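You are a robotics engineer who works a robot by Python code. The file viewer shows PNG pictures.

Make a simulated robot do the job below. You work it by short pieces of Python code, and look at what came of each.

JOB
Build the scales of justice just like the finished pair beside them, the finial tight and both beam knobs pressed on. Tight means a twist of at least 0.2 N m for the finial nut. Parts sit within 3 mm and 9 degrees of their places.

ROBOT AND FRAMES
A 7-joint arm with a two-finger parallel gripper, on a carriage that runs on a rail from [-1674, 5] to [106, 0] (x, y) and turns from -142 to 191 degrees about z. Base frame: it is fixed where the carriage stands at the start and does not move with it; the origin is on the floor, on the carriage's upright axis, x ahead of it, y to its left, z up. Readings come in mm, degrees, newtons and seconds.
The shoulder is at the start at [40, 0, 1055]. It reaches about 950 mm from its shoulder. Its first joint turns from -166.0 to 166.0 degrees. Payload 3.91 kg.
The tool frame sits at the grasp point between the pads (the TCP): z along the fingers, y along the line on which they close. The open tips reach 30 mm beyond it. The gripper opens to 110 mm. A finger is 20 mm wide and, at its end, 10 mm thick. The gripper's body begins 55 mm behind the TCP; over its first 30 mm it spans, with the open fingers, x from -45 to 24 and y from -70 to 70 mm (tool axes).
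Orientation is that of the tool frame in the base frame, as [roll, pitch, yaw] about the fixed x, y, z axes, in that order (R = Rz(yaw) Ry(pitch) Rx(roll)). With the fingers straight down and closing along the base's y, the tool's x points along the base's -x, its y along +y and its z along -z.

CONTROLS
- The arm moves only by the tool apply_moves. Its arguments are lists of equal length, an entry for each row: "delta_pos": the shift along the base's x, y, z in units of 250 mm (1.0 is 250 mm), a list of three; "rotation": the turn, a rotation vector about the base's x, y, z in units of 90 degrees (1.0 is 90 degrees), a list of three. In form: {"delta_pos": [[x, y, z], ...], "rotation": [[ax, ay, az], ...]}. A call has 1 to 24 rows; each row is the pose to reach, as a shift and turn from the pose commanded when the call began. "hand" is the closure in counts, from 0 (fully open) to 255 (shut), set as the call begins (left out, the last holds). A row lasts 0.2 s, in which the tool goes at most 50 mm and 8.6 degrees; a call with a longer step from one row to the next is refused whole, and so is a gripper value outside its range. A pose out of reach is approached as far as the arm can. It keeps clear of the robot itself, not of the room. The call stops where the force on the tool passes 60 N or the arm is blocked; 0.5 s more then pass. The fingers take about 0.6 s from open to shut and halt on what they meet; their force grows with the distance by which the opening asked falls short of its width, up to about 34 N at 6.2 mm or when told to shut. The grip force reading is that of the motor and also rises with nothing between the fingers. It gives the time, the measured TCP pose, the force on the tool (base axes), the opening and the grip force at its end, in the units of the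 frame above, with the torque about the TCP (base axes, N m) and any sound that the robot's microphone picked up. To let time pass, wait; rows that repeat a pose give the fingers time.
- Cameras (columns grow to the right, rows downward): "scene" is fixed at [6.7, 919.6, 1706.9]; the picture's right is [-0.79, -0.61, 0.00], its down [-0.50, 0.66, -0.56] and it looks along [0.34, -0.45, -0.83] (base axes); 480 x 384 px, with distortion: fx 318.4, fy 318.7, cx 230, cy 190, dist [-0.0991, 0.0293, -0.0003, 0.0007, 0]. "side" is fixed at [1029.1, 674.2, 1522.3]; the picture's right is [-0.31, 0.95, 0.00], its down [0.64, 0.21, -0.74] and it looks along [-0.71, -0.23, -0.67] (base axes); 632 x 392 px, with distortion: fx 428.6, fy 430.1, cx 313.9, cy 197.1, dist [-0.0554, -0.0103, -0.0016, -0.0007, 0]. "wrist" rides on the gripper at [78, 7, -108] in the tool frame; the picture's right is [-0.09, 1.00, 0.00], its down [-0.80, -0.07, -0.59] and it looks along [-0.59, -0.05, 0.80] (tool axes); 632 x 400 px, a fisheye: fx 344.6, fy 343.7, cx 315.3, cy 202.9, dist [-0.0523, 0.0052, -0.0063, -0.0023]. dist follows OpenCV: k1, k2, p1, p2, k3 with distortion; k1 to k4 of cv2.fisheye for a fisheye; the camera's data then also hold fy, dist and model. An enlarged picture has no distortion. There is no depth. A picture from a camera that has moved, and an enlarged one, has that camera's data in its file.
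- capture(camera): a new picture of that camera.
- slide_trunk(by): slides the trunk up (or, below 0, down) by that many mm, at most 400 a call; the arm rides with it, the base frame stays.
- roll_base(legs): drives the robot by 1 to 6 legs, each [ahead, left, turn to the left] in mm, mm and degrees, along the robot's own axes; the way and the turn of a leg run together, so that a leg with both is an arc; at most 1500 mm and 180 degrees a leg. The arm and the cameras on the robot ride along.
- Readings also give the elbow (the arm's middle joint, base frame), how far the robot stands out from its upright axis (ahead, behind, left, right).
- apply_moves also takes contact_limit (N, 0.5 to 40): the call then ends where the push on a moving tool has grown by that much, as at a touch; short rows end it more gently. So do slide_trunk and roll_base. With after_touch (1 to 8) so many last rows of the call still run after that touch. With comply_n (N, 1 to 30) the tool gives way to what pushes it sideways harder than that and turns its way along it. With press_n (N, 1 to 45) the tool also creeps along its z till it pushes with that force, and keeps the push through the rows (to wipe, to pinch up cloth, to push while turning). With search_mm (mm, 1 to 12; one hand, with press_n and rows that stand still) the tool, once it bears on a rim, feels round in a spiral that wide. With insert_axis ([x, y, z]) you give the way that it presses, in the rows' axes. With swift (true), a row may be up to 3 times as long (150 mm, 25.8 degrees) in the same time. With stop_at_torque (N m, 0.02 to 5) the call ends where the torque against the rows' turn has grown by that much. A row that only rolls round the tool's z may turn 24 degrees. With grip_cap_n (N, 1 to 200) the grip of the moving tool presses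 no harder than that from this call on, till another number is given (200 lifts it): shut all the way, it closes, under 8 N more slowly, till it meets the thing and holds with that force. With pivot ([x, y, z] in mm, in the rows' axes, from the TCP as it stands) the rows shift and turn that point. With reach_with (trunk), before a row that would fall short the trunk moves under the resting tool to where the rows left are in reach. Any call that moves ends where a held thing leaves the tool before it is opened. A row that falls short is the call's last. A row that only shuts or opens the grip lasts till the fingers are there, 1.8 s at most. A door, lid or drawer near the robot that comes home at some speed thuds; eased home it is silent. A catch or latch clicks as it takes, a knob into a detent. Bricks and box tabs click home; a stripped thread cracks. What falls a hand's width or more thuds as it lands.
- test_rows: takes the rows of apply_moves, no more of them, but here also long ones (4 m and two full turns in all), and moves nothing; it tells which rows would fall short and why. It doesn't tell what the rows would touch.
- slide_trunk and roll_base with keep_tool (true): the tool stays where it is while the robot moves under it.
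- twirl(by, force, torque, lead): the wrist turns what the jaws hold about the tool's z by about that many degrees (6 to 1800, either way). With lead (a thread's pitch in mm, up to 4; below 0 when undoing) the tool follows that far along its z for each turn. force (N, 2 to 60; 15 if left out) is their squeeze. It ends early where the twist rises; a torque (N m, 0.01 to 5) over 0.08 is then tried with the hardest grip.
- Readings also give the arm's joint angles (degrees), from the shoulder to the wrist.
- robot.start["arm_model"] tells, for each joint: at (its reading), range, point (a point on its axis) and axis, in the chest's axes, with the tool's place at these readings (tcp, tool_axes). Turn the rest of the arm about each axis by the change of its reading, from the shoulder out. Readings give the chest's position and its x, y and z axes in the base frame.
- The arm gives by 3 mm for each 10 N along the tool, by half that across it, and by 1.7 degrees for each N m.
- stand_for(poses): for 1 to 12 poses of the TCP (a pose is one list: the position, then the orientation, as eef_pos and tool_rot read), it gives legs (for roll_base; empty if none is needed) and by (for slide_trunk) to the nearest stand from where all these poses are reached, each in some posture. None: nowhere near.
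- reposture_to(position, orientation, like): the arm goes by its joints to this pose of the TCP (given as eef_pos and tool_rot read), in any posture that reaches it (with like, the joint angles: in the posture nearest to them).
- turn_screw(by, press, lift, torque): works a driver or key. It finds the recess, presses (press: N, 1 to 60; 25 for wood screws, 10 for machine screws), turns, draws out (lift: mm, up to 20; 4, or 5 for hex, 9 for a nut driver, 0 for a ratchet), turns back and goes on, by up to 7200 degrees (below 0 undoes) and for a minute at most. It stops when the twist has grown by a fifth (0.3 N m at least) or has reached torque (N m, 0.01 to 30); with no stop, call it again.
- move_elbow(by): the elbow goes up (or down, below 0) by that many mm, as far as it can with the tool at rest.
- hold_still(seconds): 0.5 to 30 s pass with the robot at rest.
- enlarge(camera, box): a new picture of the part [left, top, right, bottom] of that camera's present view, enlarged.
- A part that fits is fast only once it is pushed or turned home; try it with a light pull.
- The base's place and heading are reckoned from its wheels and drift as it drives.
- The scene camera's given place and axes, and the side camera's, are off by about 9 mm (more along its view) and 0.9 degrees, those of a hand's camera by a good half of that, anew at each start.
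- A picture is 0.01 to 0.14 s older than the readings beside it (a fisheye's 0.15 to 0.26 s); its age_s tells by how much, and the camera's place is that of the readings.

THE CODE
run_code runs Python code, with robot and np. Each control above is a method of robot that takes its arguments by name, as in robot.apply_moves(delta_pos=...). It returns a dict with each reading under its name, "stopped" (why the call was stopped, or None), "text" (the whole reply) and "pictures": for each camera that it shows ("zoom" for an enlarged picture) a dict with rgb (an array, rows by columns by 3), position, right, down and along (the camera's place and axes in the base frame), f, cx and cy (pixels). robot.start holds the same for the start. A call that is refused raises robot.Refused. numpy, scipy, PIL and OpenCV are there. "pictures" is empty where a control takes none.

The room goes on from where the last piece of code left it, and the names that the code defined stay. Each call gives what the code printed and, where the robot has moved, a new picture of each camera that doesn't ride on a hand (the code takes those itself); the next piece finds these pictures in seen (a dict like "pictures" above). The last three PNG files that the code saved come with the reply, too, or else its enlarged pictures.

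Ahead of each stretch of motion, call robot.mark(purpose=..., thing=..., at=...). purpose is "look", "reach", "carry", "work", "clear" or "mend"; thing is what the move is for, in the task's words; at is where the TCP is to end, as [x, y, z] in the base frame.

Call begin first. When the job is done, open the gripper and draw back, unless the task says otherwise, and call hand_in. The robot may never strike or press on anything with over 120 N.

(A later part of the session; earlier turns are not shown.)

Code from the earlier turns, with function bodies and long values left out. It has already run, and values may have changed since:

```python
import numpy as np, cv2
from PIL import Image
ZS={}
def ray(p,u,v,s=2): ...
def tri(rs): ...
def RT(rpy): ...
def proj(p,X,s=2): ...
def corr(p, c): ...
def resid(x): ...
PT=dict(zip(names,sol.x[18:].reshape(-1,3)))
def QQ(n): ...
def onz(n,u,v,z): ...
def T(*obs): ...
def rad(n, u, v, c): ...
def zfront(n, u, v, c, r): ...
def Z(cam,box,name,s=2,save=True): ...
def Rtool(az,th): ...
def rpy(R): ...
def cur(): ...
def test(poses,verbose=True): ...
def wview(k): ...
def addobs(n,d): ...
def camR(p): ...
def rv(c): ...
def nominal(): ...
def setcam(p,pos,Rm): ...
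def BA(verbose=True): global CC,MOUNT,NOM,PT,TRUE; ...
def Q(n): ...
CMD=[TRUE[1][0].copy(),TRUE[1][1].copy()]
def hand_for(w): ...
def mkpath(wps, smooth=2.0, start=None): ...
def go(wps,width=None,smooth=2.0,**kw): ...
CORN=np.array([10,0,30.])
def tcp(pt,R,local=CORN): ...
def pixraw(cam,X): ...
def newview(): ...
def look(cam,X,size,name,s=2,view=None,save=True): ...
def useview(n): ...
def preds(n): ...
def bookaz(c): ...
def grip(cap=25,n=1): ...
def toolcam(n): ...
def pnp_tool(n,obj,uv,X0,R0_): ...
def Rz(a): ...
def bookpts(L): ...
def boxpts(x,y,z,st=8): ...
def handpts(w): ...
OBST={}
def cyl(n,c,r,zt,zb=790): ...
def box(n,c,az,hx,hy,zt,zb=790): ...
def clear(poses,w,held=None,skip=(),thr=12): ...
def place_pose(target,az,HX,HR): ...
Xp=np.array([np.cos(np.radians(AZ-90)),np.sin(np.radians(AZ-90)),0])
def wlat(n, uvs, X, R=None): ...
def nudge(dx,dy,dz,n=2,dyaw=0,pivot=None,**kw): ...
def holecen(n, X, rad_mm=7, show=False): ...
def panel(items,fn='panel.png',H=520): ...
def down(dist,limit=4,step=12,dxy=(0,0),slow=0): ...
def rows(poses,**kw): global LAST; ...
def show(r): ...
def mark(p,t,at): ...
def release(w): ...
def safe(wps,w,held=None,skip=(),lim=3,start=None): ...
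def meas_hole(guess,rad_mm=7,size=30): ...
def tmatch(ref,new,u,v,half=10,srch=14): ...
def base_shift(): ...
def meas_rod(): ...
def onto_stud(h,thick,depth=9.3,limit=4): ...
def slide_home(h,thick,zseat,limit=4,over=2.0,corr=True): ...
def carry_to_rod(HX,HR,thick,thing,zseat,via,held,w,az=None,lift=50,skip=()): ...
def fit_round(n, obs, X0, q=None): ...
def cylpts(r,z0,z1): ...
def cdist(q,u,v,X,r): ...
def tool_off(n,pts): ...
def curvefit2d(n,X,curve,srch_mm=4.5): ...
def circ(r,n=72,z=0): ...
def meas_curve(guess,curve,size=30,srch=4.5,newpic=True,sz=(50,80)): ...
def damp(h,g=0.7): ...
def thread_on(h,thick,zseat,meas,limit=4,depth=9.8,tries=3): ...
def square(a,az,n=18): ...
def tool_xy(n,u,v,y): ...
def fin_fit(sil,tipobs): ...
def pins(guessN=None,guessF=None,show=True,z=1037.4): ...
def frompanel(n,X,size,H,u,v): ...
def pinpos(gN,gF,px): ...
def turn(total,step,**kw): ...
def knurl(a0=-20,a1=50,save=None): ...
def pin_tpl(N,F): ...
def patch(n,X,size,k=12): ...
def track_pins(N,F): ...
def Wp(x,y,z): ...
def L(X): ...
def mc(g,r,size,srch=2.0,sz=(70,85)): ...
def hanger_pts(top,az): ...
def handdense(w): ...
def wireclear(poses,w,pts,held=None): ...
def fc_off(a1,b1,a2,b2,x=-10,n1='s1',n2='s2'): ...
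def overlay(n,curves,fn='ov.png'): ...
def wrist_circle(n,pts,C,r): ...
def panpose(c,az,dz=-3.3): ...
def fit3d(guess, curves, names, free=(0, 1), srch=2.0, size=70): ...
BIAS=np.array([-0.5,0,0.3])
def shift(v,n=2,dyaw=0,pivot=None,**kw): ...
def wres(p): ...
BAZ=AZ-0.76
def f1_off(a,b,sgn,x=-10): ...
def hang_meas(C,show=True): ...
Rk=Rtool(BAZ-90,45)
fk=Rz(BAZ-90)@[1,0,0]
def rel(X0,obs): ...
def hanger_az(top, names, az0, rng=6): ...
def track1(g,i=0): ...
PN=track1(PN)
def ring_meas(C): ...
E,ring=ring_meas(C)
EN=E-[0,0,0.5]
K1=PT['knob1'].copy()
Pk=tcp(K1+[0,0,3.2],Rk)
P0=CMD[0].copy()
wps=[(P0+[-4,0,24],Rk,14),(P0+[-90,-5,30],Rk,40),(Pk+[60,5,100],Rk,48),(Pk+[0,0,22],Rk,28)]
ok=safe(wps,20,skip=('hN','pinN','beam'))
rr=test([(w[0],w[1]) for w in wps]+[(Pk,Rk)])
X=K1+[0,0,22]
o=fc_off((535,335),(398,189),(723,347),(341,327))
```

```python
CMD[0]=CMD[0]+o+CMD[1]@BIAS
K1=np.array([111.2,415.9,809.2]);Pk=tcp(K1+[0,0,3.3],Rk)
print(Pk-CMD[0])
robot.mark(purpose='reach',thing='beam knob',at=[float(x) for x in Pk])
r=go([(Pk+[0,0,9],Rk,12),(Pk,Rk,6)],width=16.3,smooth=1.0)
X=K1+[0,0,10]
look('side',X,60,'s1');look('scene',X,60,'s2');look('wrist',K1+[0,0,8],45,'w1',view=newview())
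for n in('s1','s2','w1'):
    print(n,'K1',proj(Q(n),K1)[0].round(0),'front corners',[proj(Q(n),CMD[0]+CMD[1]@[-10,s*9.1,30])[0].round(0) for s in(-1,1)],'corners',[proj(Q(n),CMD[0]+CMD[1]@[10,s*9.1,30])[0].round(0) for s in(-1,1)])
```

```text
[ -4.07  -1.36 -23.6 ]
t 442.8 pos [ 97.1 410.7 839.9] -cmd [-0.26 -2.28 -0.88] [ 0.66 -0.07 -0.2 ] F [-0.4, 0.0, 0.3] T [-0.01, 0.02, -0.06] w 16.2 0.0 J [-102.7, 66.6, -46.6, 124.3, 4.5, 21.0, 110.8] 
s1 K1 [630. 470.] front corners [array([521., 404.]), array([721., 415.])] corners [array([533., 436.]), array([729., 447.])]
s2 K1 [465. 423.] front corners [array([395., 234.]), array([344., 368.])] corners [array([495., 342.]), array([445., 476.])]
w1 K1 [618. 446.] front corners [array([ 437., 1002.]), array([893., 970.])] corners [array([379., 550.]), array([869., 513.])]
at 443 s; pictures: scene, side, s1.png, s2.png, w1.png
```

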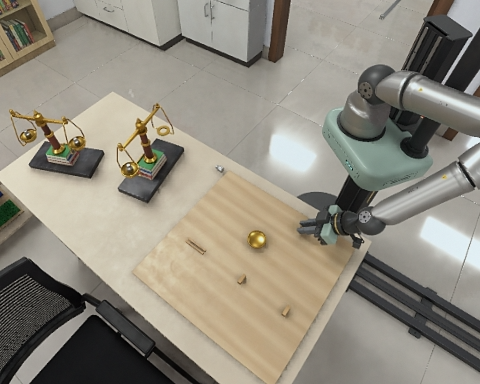

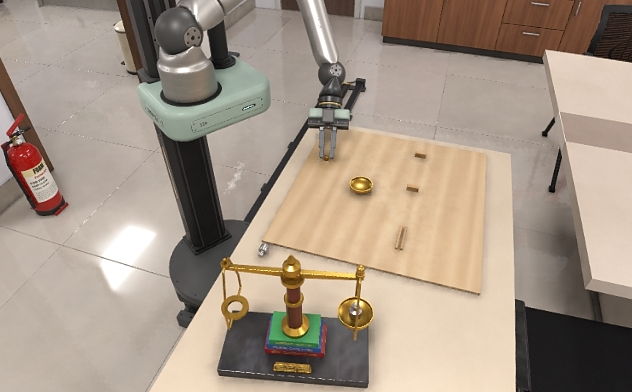

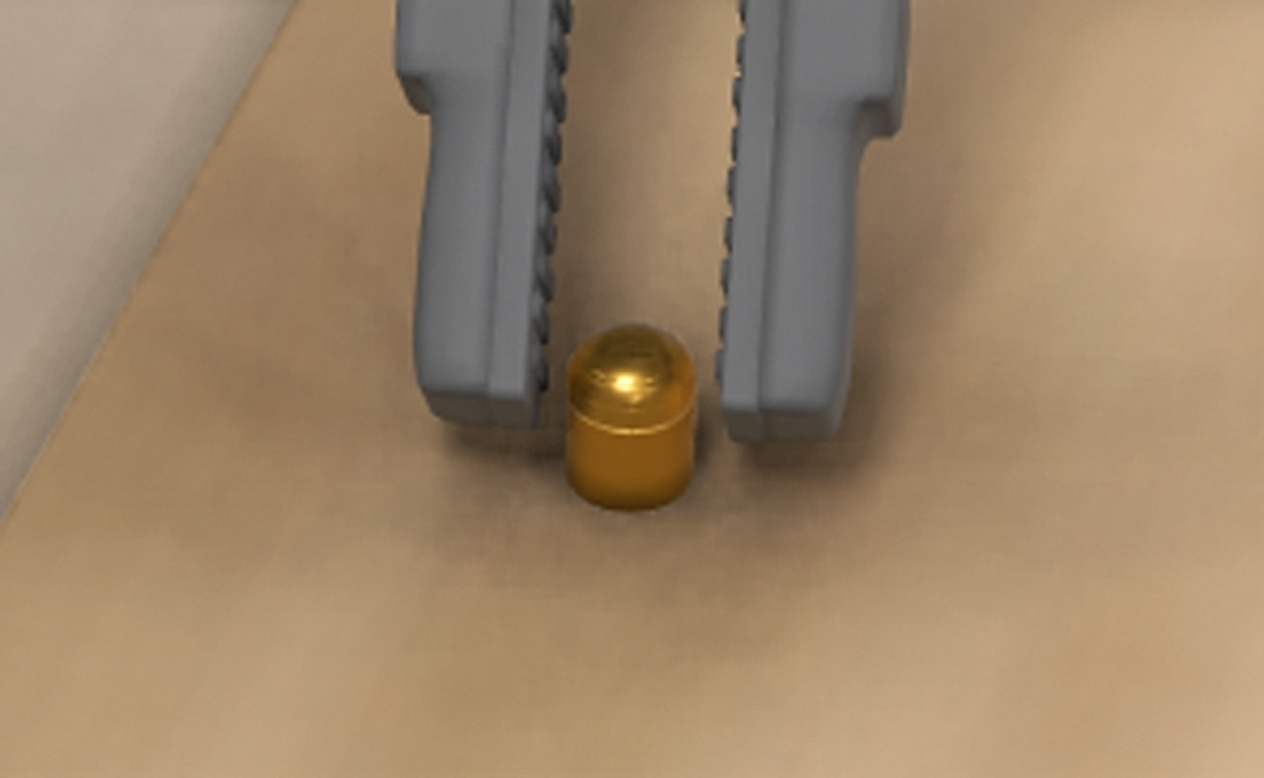

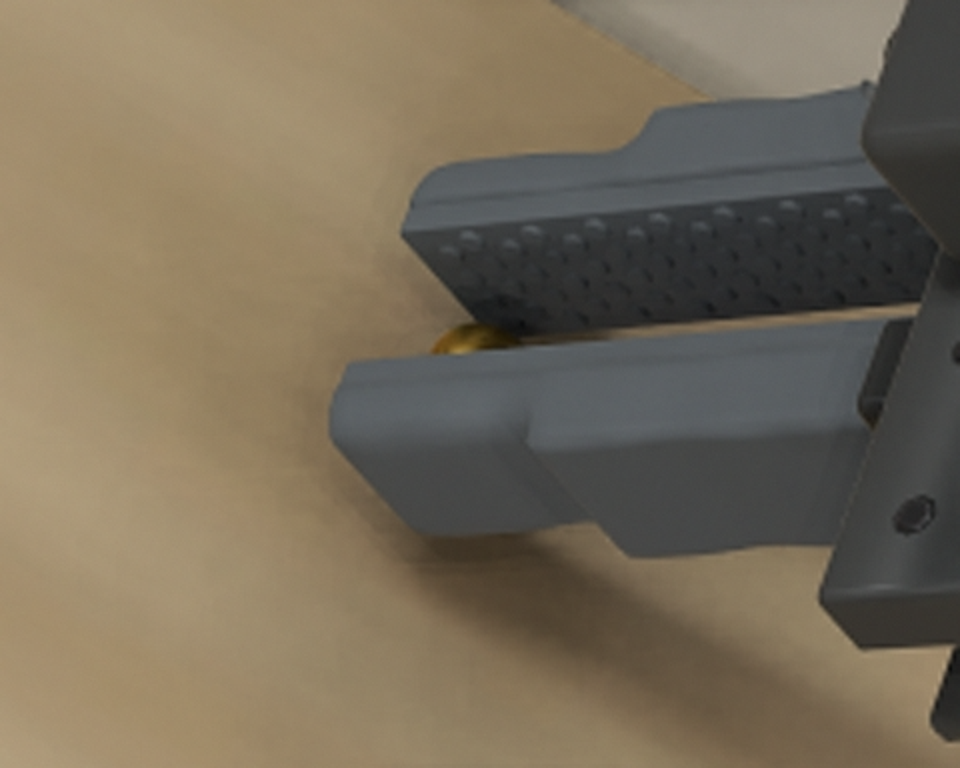

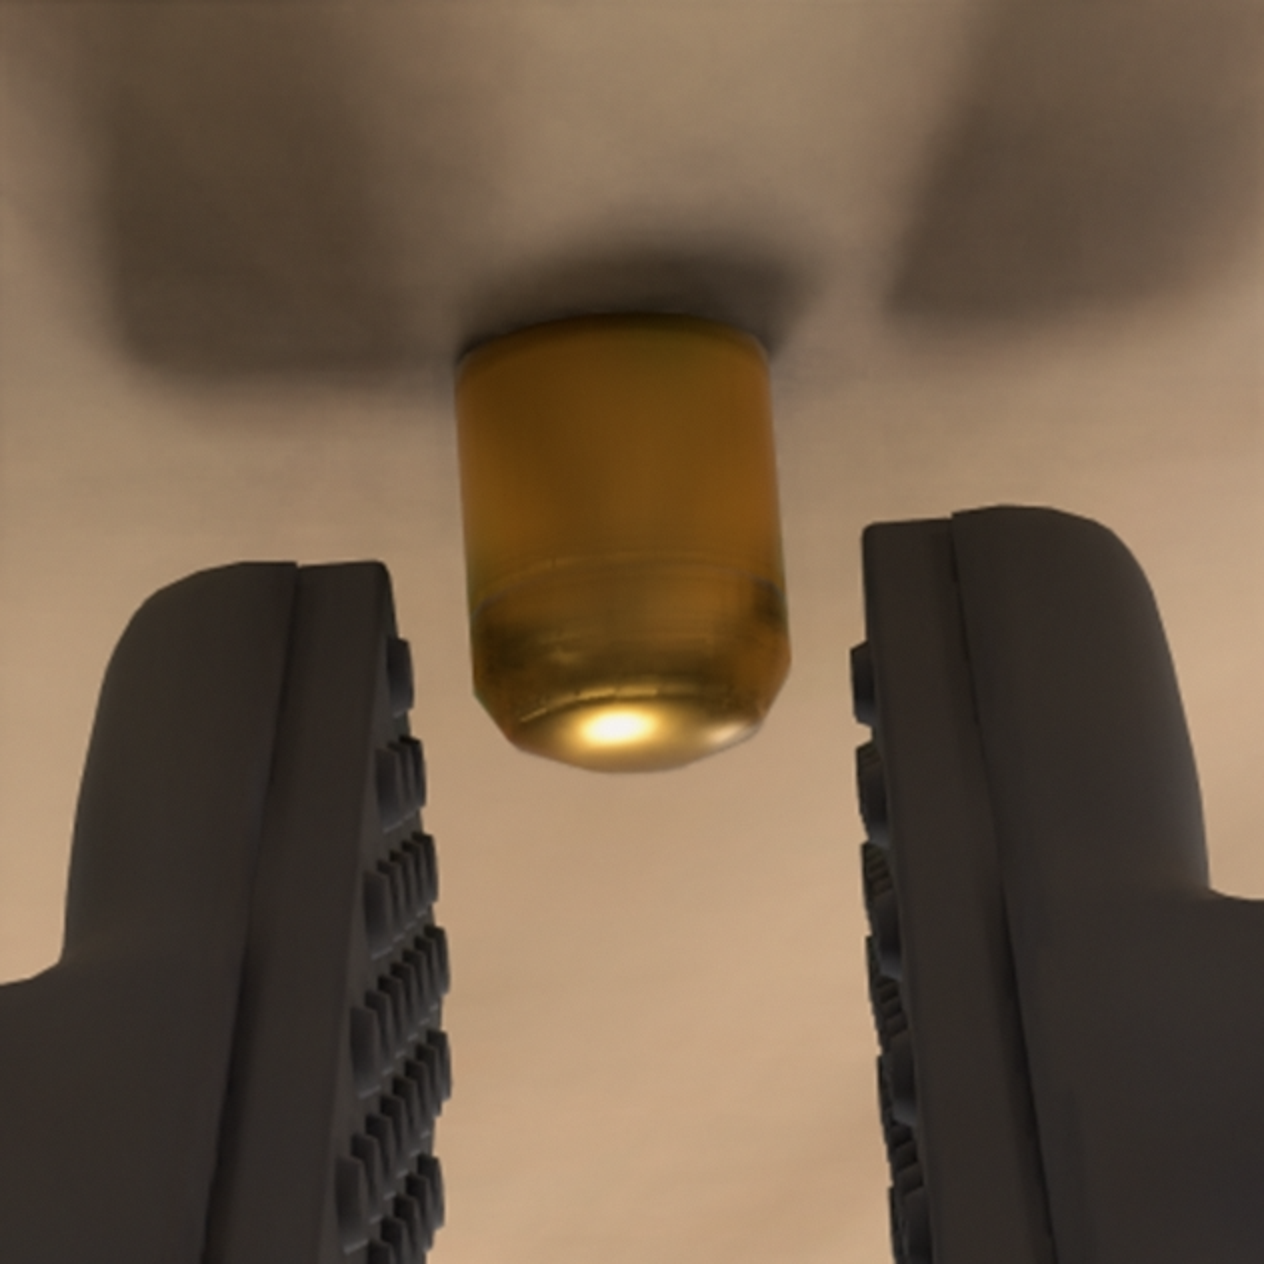

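```python
o=fc_off((525,397),(401,233),(724,409),(347,364))
print('corner rel knob base',(CMD[0]+o+CMD[1]@(CORN+BIAS)-K1).round(2))
look('side',X,60,'s1');look('scene',X,60,'s2');look('wrist',K1+[0,0,8],45,'w1',view=newview())
```

```text
gap 18.1 [0.2, 0.2] [0.2, 0.2] true-CMD [-0.33  0.05  0.65] tool [-0.24  0.12 -0.68]
corner rel knob base [0.22 0.17 4.09]
at 443 s; pictures: s1.png, s2.png, w1.png
```

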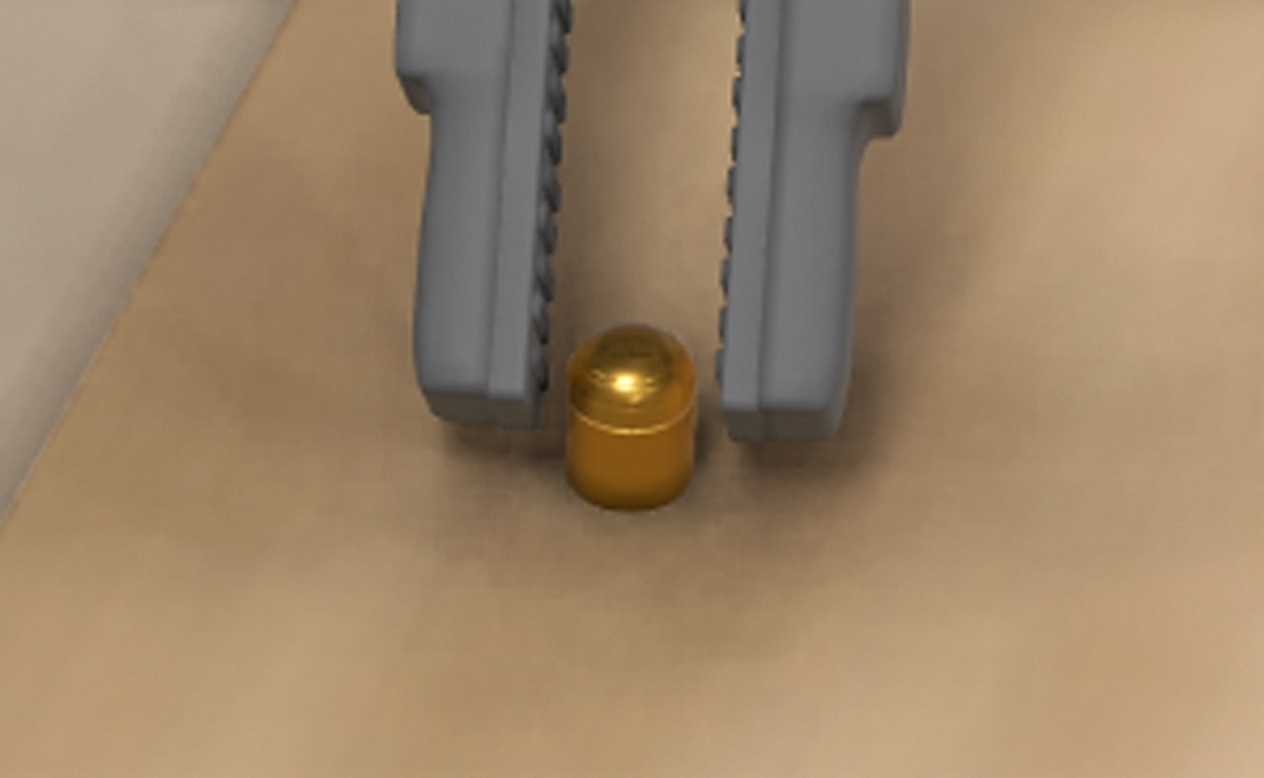

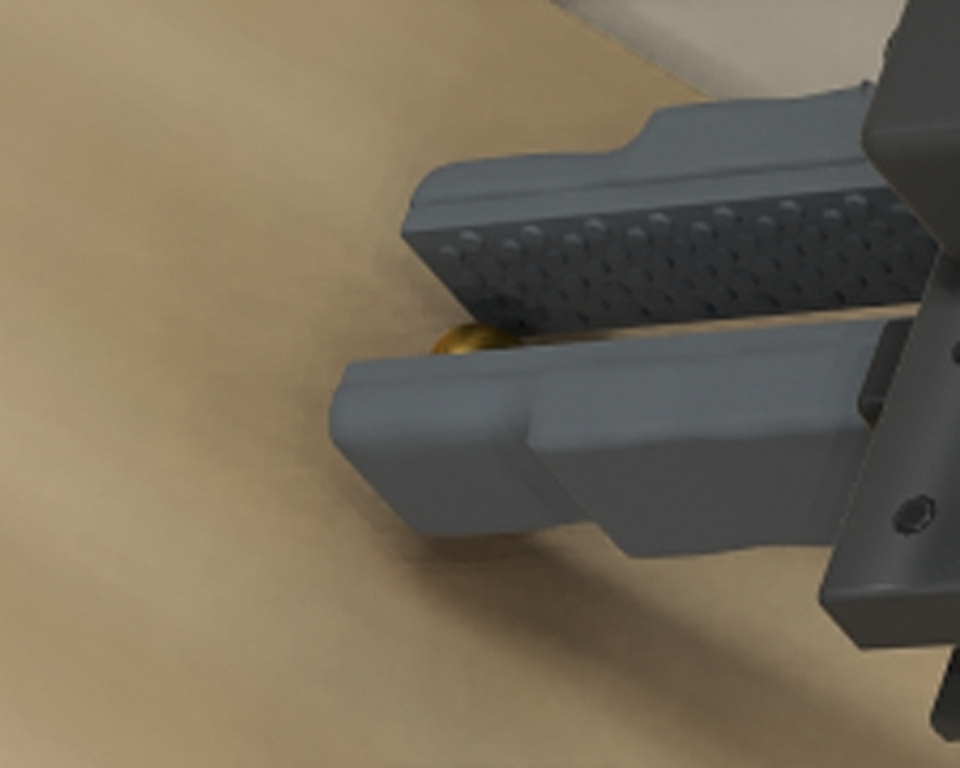

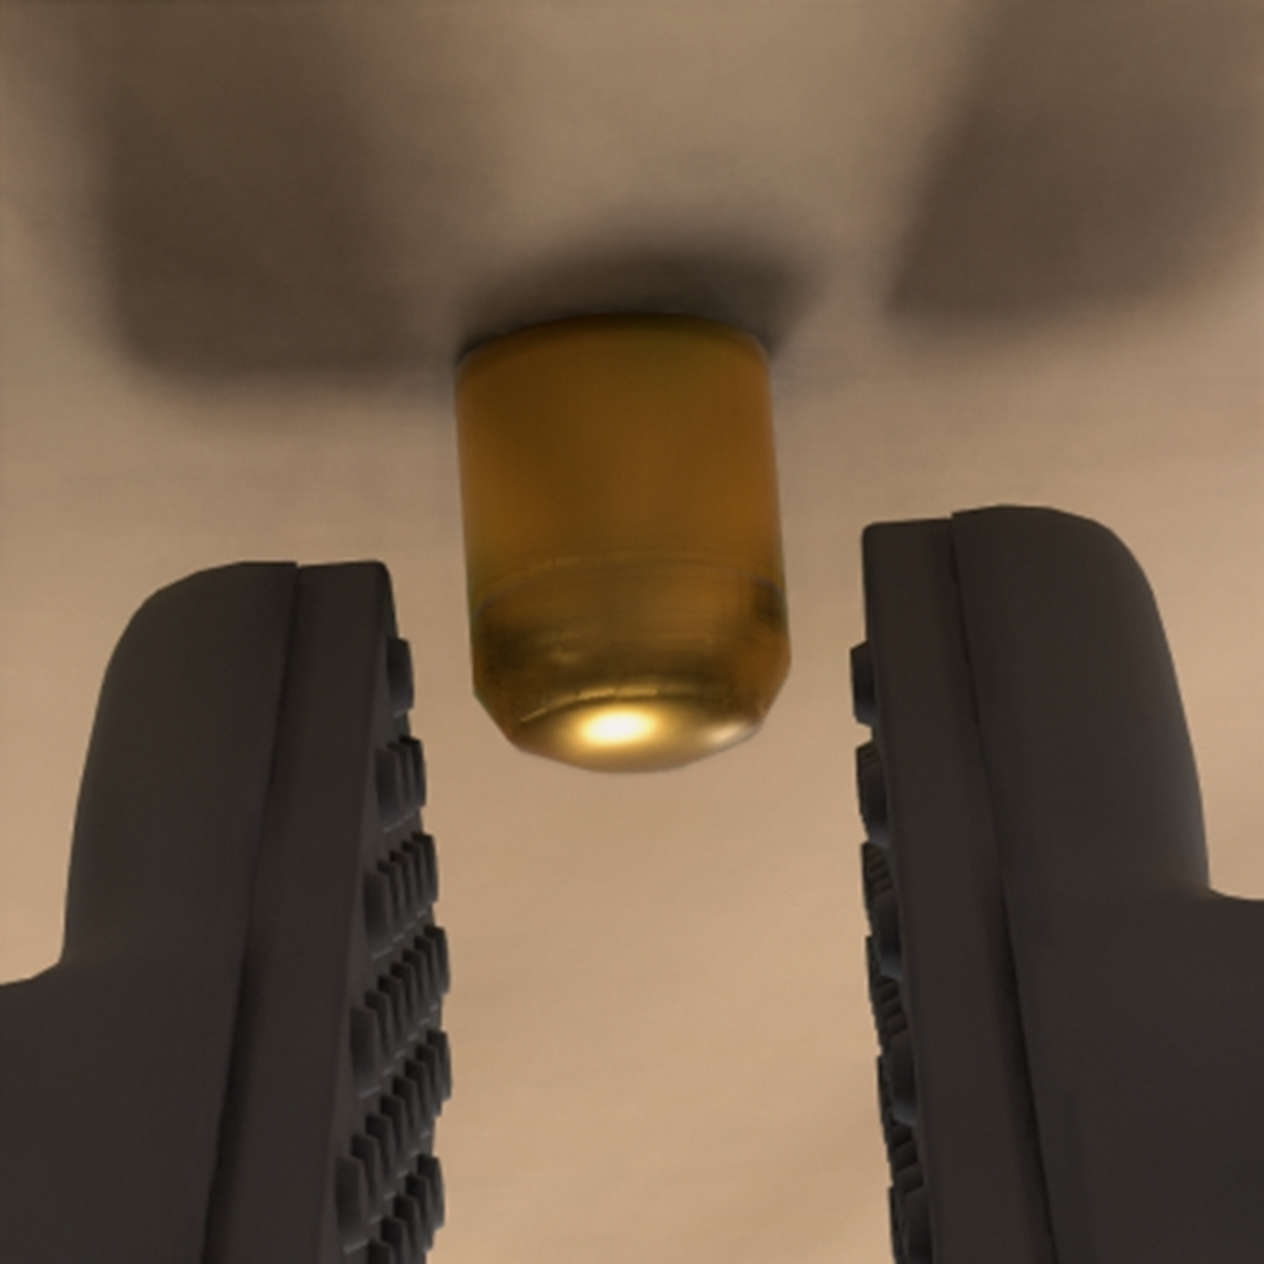

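```python
CMD[0]=CMD[0]+o+CMD[1]@BIAS
r=rows([(Pk-[0,0,0.1],Rk)],hand=255,grip_cap_n=30)
look('side',X,60,'s1');look('scene',X,60,'s2');look('wrist',K1+[0,0,8],45,'w1',view=newview())
for n in('s1','s2','w1'):
    print(n,'K1',proj(Q(n),K1)[0].round(0),'front corners',[proj(Q(n),CMD[0]+CMD[1]@[-10,s*6.5,30])[0].round(0) for s in(-1,1)],'corners',[proj(Q(n),CMD[0]+CMD[1]@[10,s*6.5,30])[0].round(0) for s in(-1,1)])
```

```text
t 443.5 pos [ 96.7 410.3 839.7] -cmd [-0.66 -2.68 -0.98] [ 0.75 -0.15 -0.13] F [-0.3, -0.4, 3.1] T [-0.01, 0.01, -0.03] w 10.9 30.4 J [-102.8, 66.7, -46.6, 124.2, 4.5, 21.1, 110.9] 
s1 K1 [630. 470.] front corners [array([550., 406.]), array([692., 414.])] corners [array([561., 438.]), array([701., 446.])]
s2 K1 [465. 423.] front corners [array([388., 254.]), array([351., 349.])] corners [array([488., 362.]), array([452., 457.])]
w1 K1 [618. 449.] front corners [array([502., 998.]), array([828., 975.])] corners [array([448., 545.]), array([799., 518.])]
at 444 s; pictures: scene, side, s1.png, s2.png, w1.png
```

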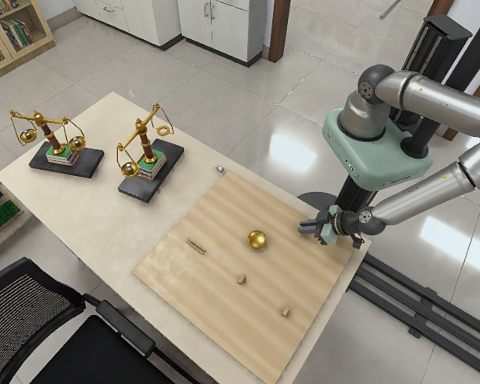

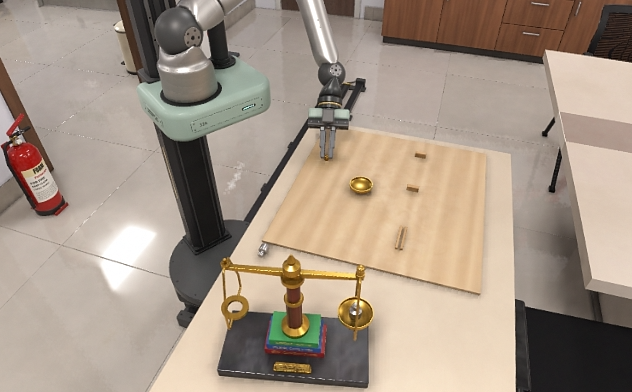

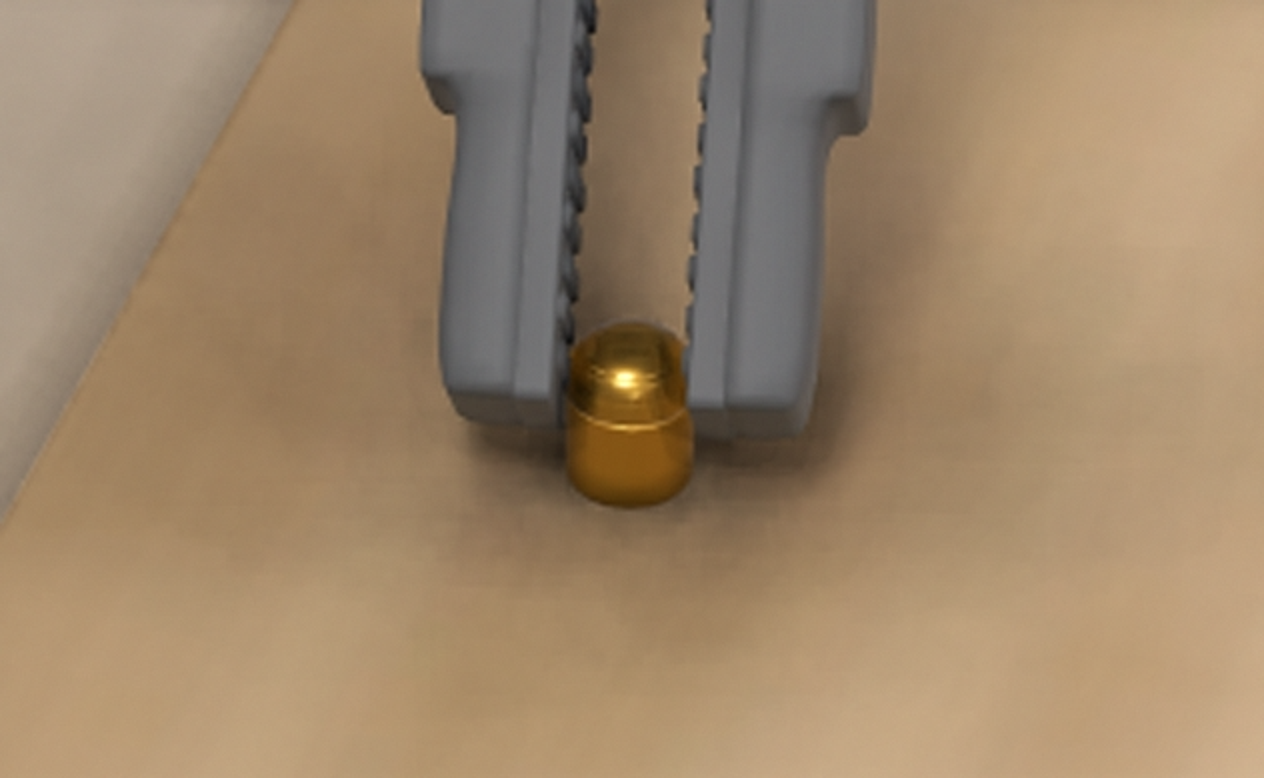

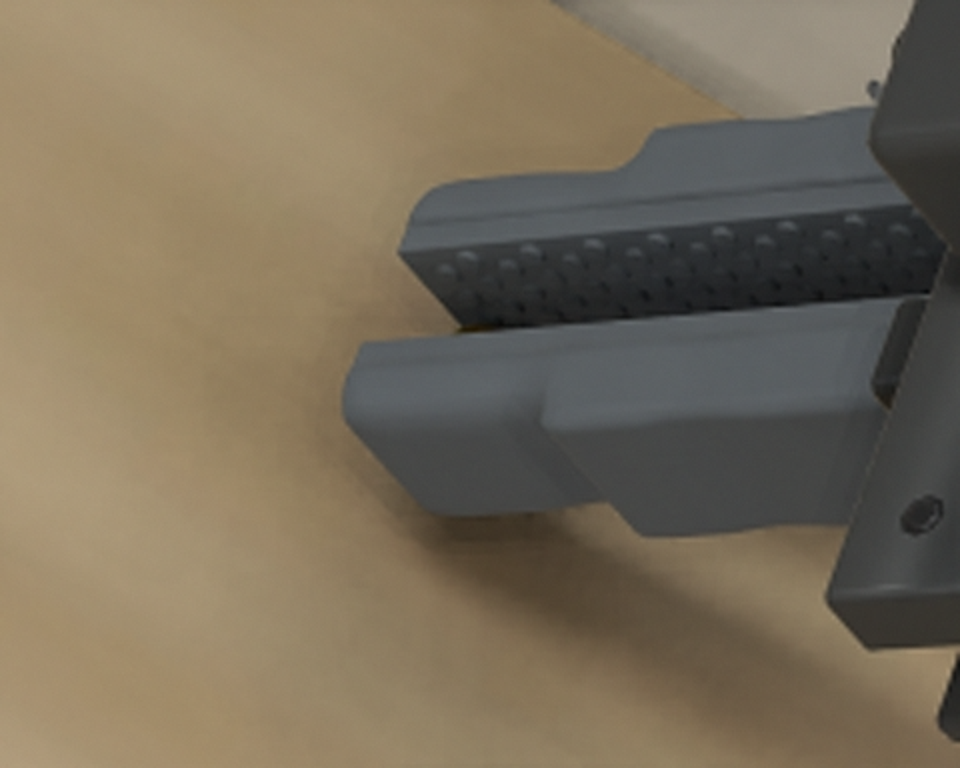

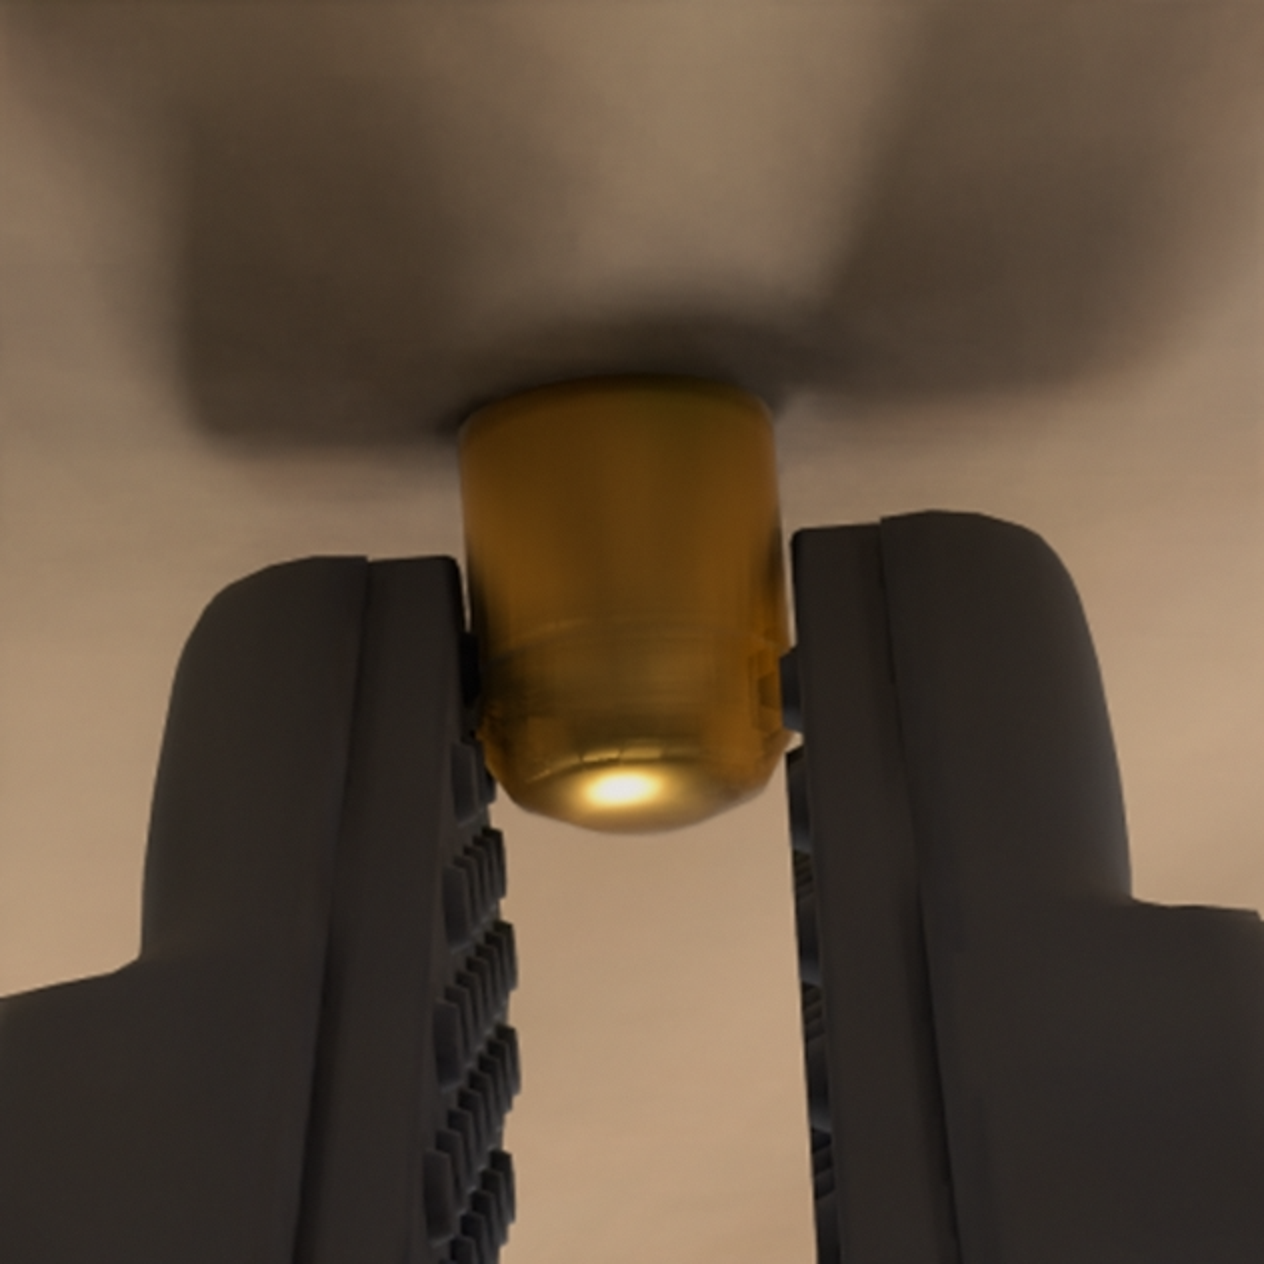

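```python
o=fc_off((548,398),(399,252),(691,407),(361,345))
CMD[0]=CMD[0]+o+CMD[1]@BIAS
HXk=CMD[1].T@(K1-0.3*fk-CMD[0]);print('HXk',HXk,'rel corner',Rk@(HXk-CORN))
OBST.pop('knob1',None)
look('side',PN-[0,0,5],50,'s1');look('scene',PN-[0,0,5],50,'s2');look('side',PN-[0,0,70],190,'hs')
print(L(PN),[proj(Q(n),PN)[0].round(0) for n in('s1','s2')])
```

```text
gap 13.0 [0.2, 0.2] [0.3, 0.3] true-CMD [-0.81 -0.56  0.34] tool [ 0.4  -0.38 -0.88]
HXk [12.57  0.38 32.63] rel corner [-0.04  0.38 -3.68]
[  -1.68  -99.29 1038.1 ] [array([629., 329.]), array([480., 360.])]
at 444 s; pictures: s1.png, s2.png, hs.png
```

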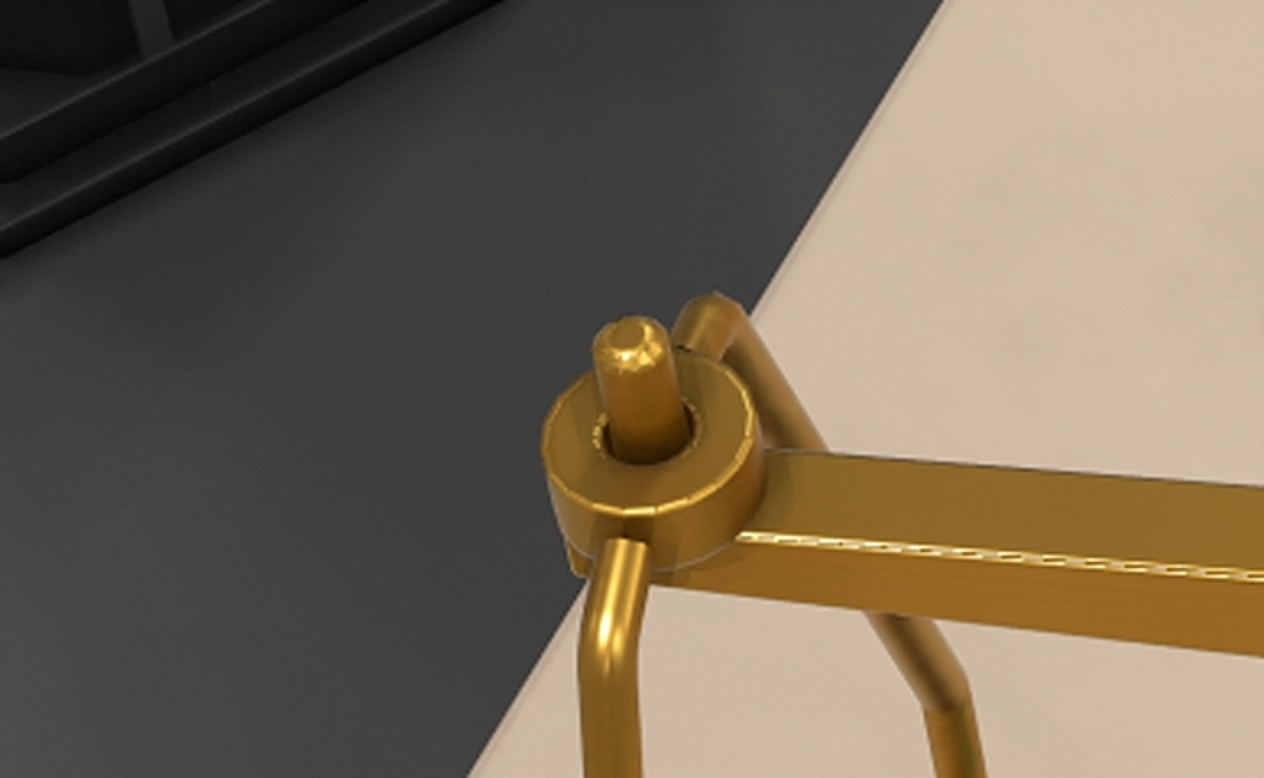

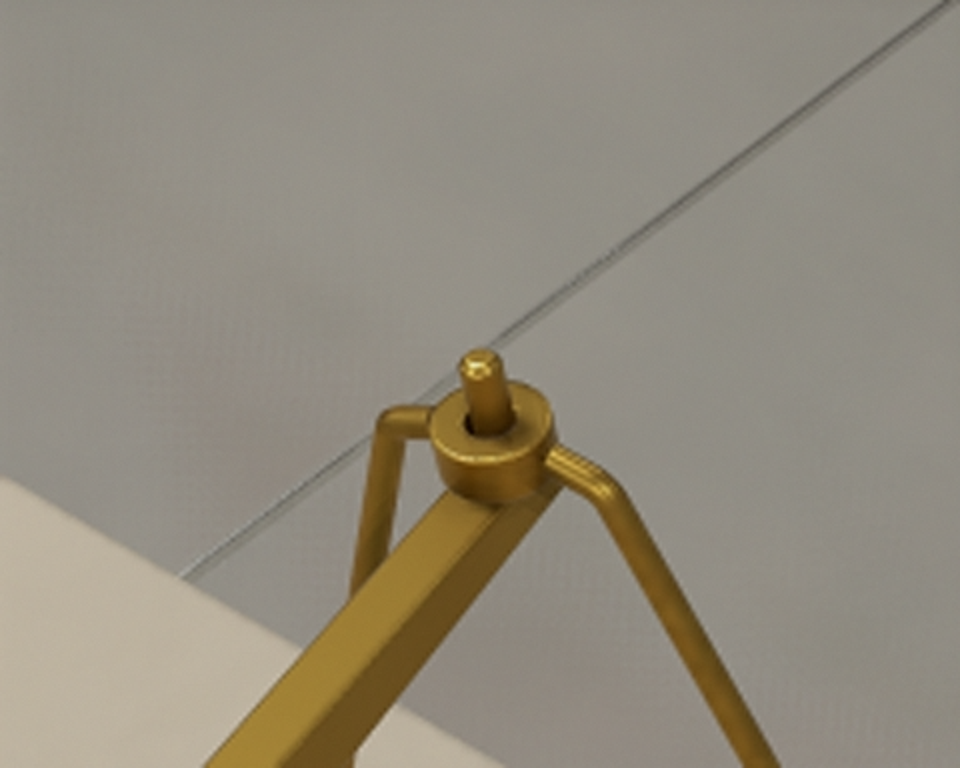

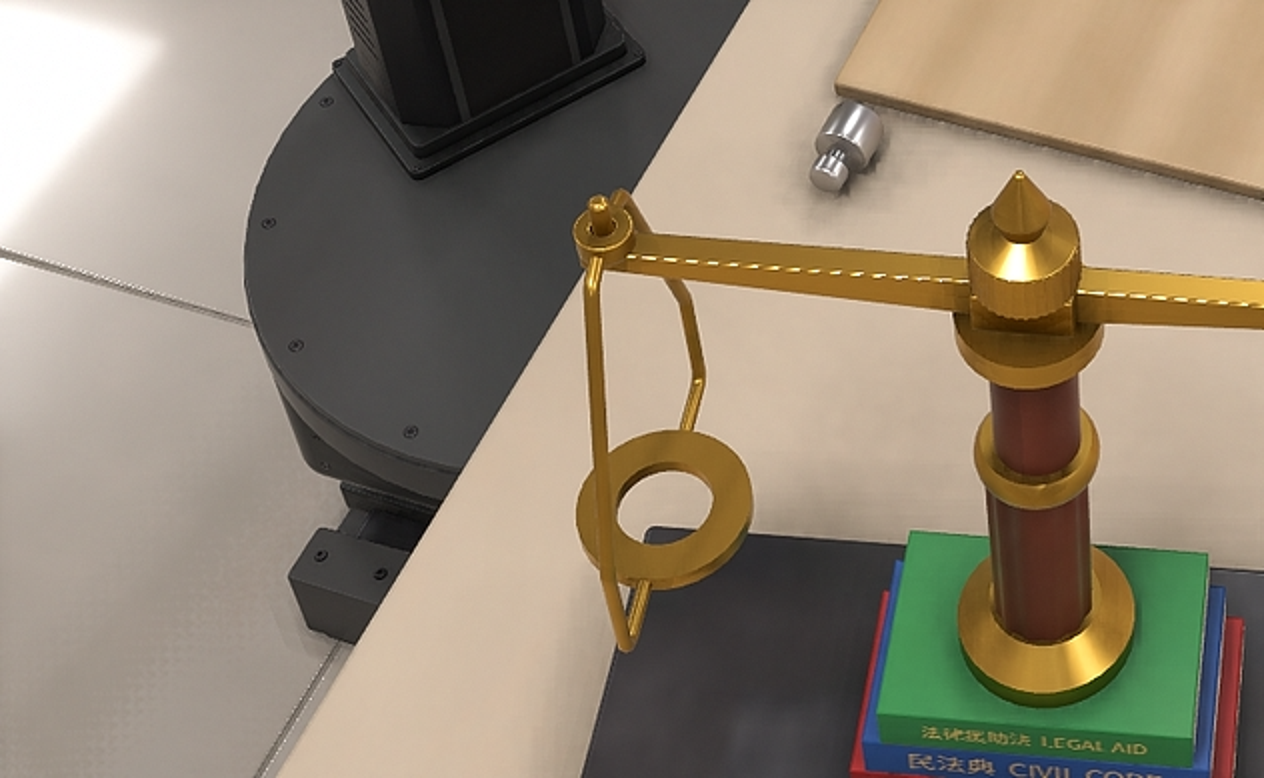

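```python
def kp(X): return tcp(X,Rk,HXk)
heldk=np.array([HXk+Rk.T@np.array([5.6*np.cos(a),5.6*np.sin(a),z]) for a in np.linspace(0,6.28,12) for z in(0,7,14)])
wps=[(CMD[0]+[0,0,40],Rk,25),(kp(PN-150*Xp+[0,0,10]),Rk,48),(kp(PN-25*Xp+[0,0,26]),Rk,40),(kp(PN+[0,0,18]),Rk,15),(kp(PN+[0,0,6.5]),Rk,7)]
ps=mkpath(wps);print(len(ps),max(np.linalg.norm(b[0]-a[0]) for a,b in zip(ps,ps[1:])))
clear(ps,11,heldk,thr=30);test(ps[-24:]);
```

```text
20 47.667561535832014
clearance {'beam': (20.6, 19, [10.0, 5.0, 35.0]), 'pinN': (6.2, 19, [9.0, -1.0, 36.0]), 'board': (6.5, 0, [9.0, -1.0, 37.0]), 'hN': (14.6, 19, [9.0, 2.0, 36.0])} of 20
every row is in reach
at 444 s; pictures: scene, side
```

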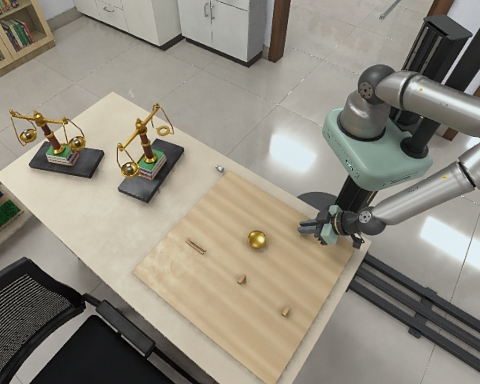

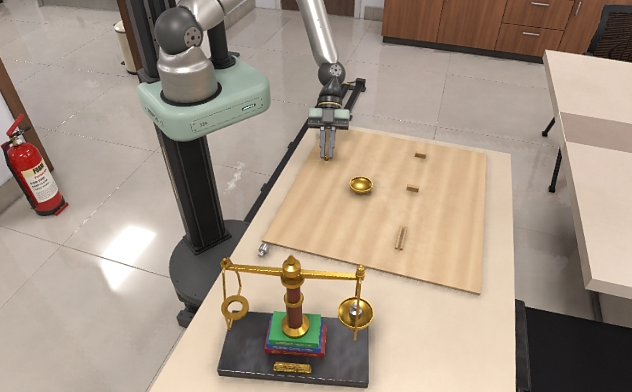

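```python
robot.mark(purpose='carry',thing='beam knob',at=[float(x) for x in kp(PN+[0,0,-7.7])])
r=go(wps)
X=PN+[0,0,3]
look('side',X,50,'s1');look('scene',X,50,'s2');look('wrist',X,45,'w1',view=newview())
for n in('s1','s2','w1'):
    print(n,'pin',proj(Q(n),PN)[0].round(0),'knob bottom',proj(Q(n),CMD[0]+CMD[1]@HXk)[0].round(0))
```

```text
t 447.9 pos [ 664.   419.2 1072.6] -cmd [-0.68 -1.94 -3.96] [ 0.66 -0.07 -0.2 ] F [-0.3, -0.2, 0.0] T [-0.02, -0.01, -0.01] w 10.9 31.2 J [-10.2, 36.5, -32.5, 98.9, -24.4, 10.5, 56.6] 
s1 pin [640. 420.] knob bottom [625. 355.]
s2 pin [480. 418.] knob bottom [469. 371.]
w1 pin [629. 590.] knob bottom [639. 754.]
at 448 s; pictures: scene, side, s1.png, s2.png, w1.png
```

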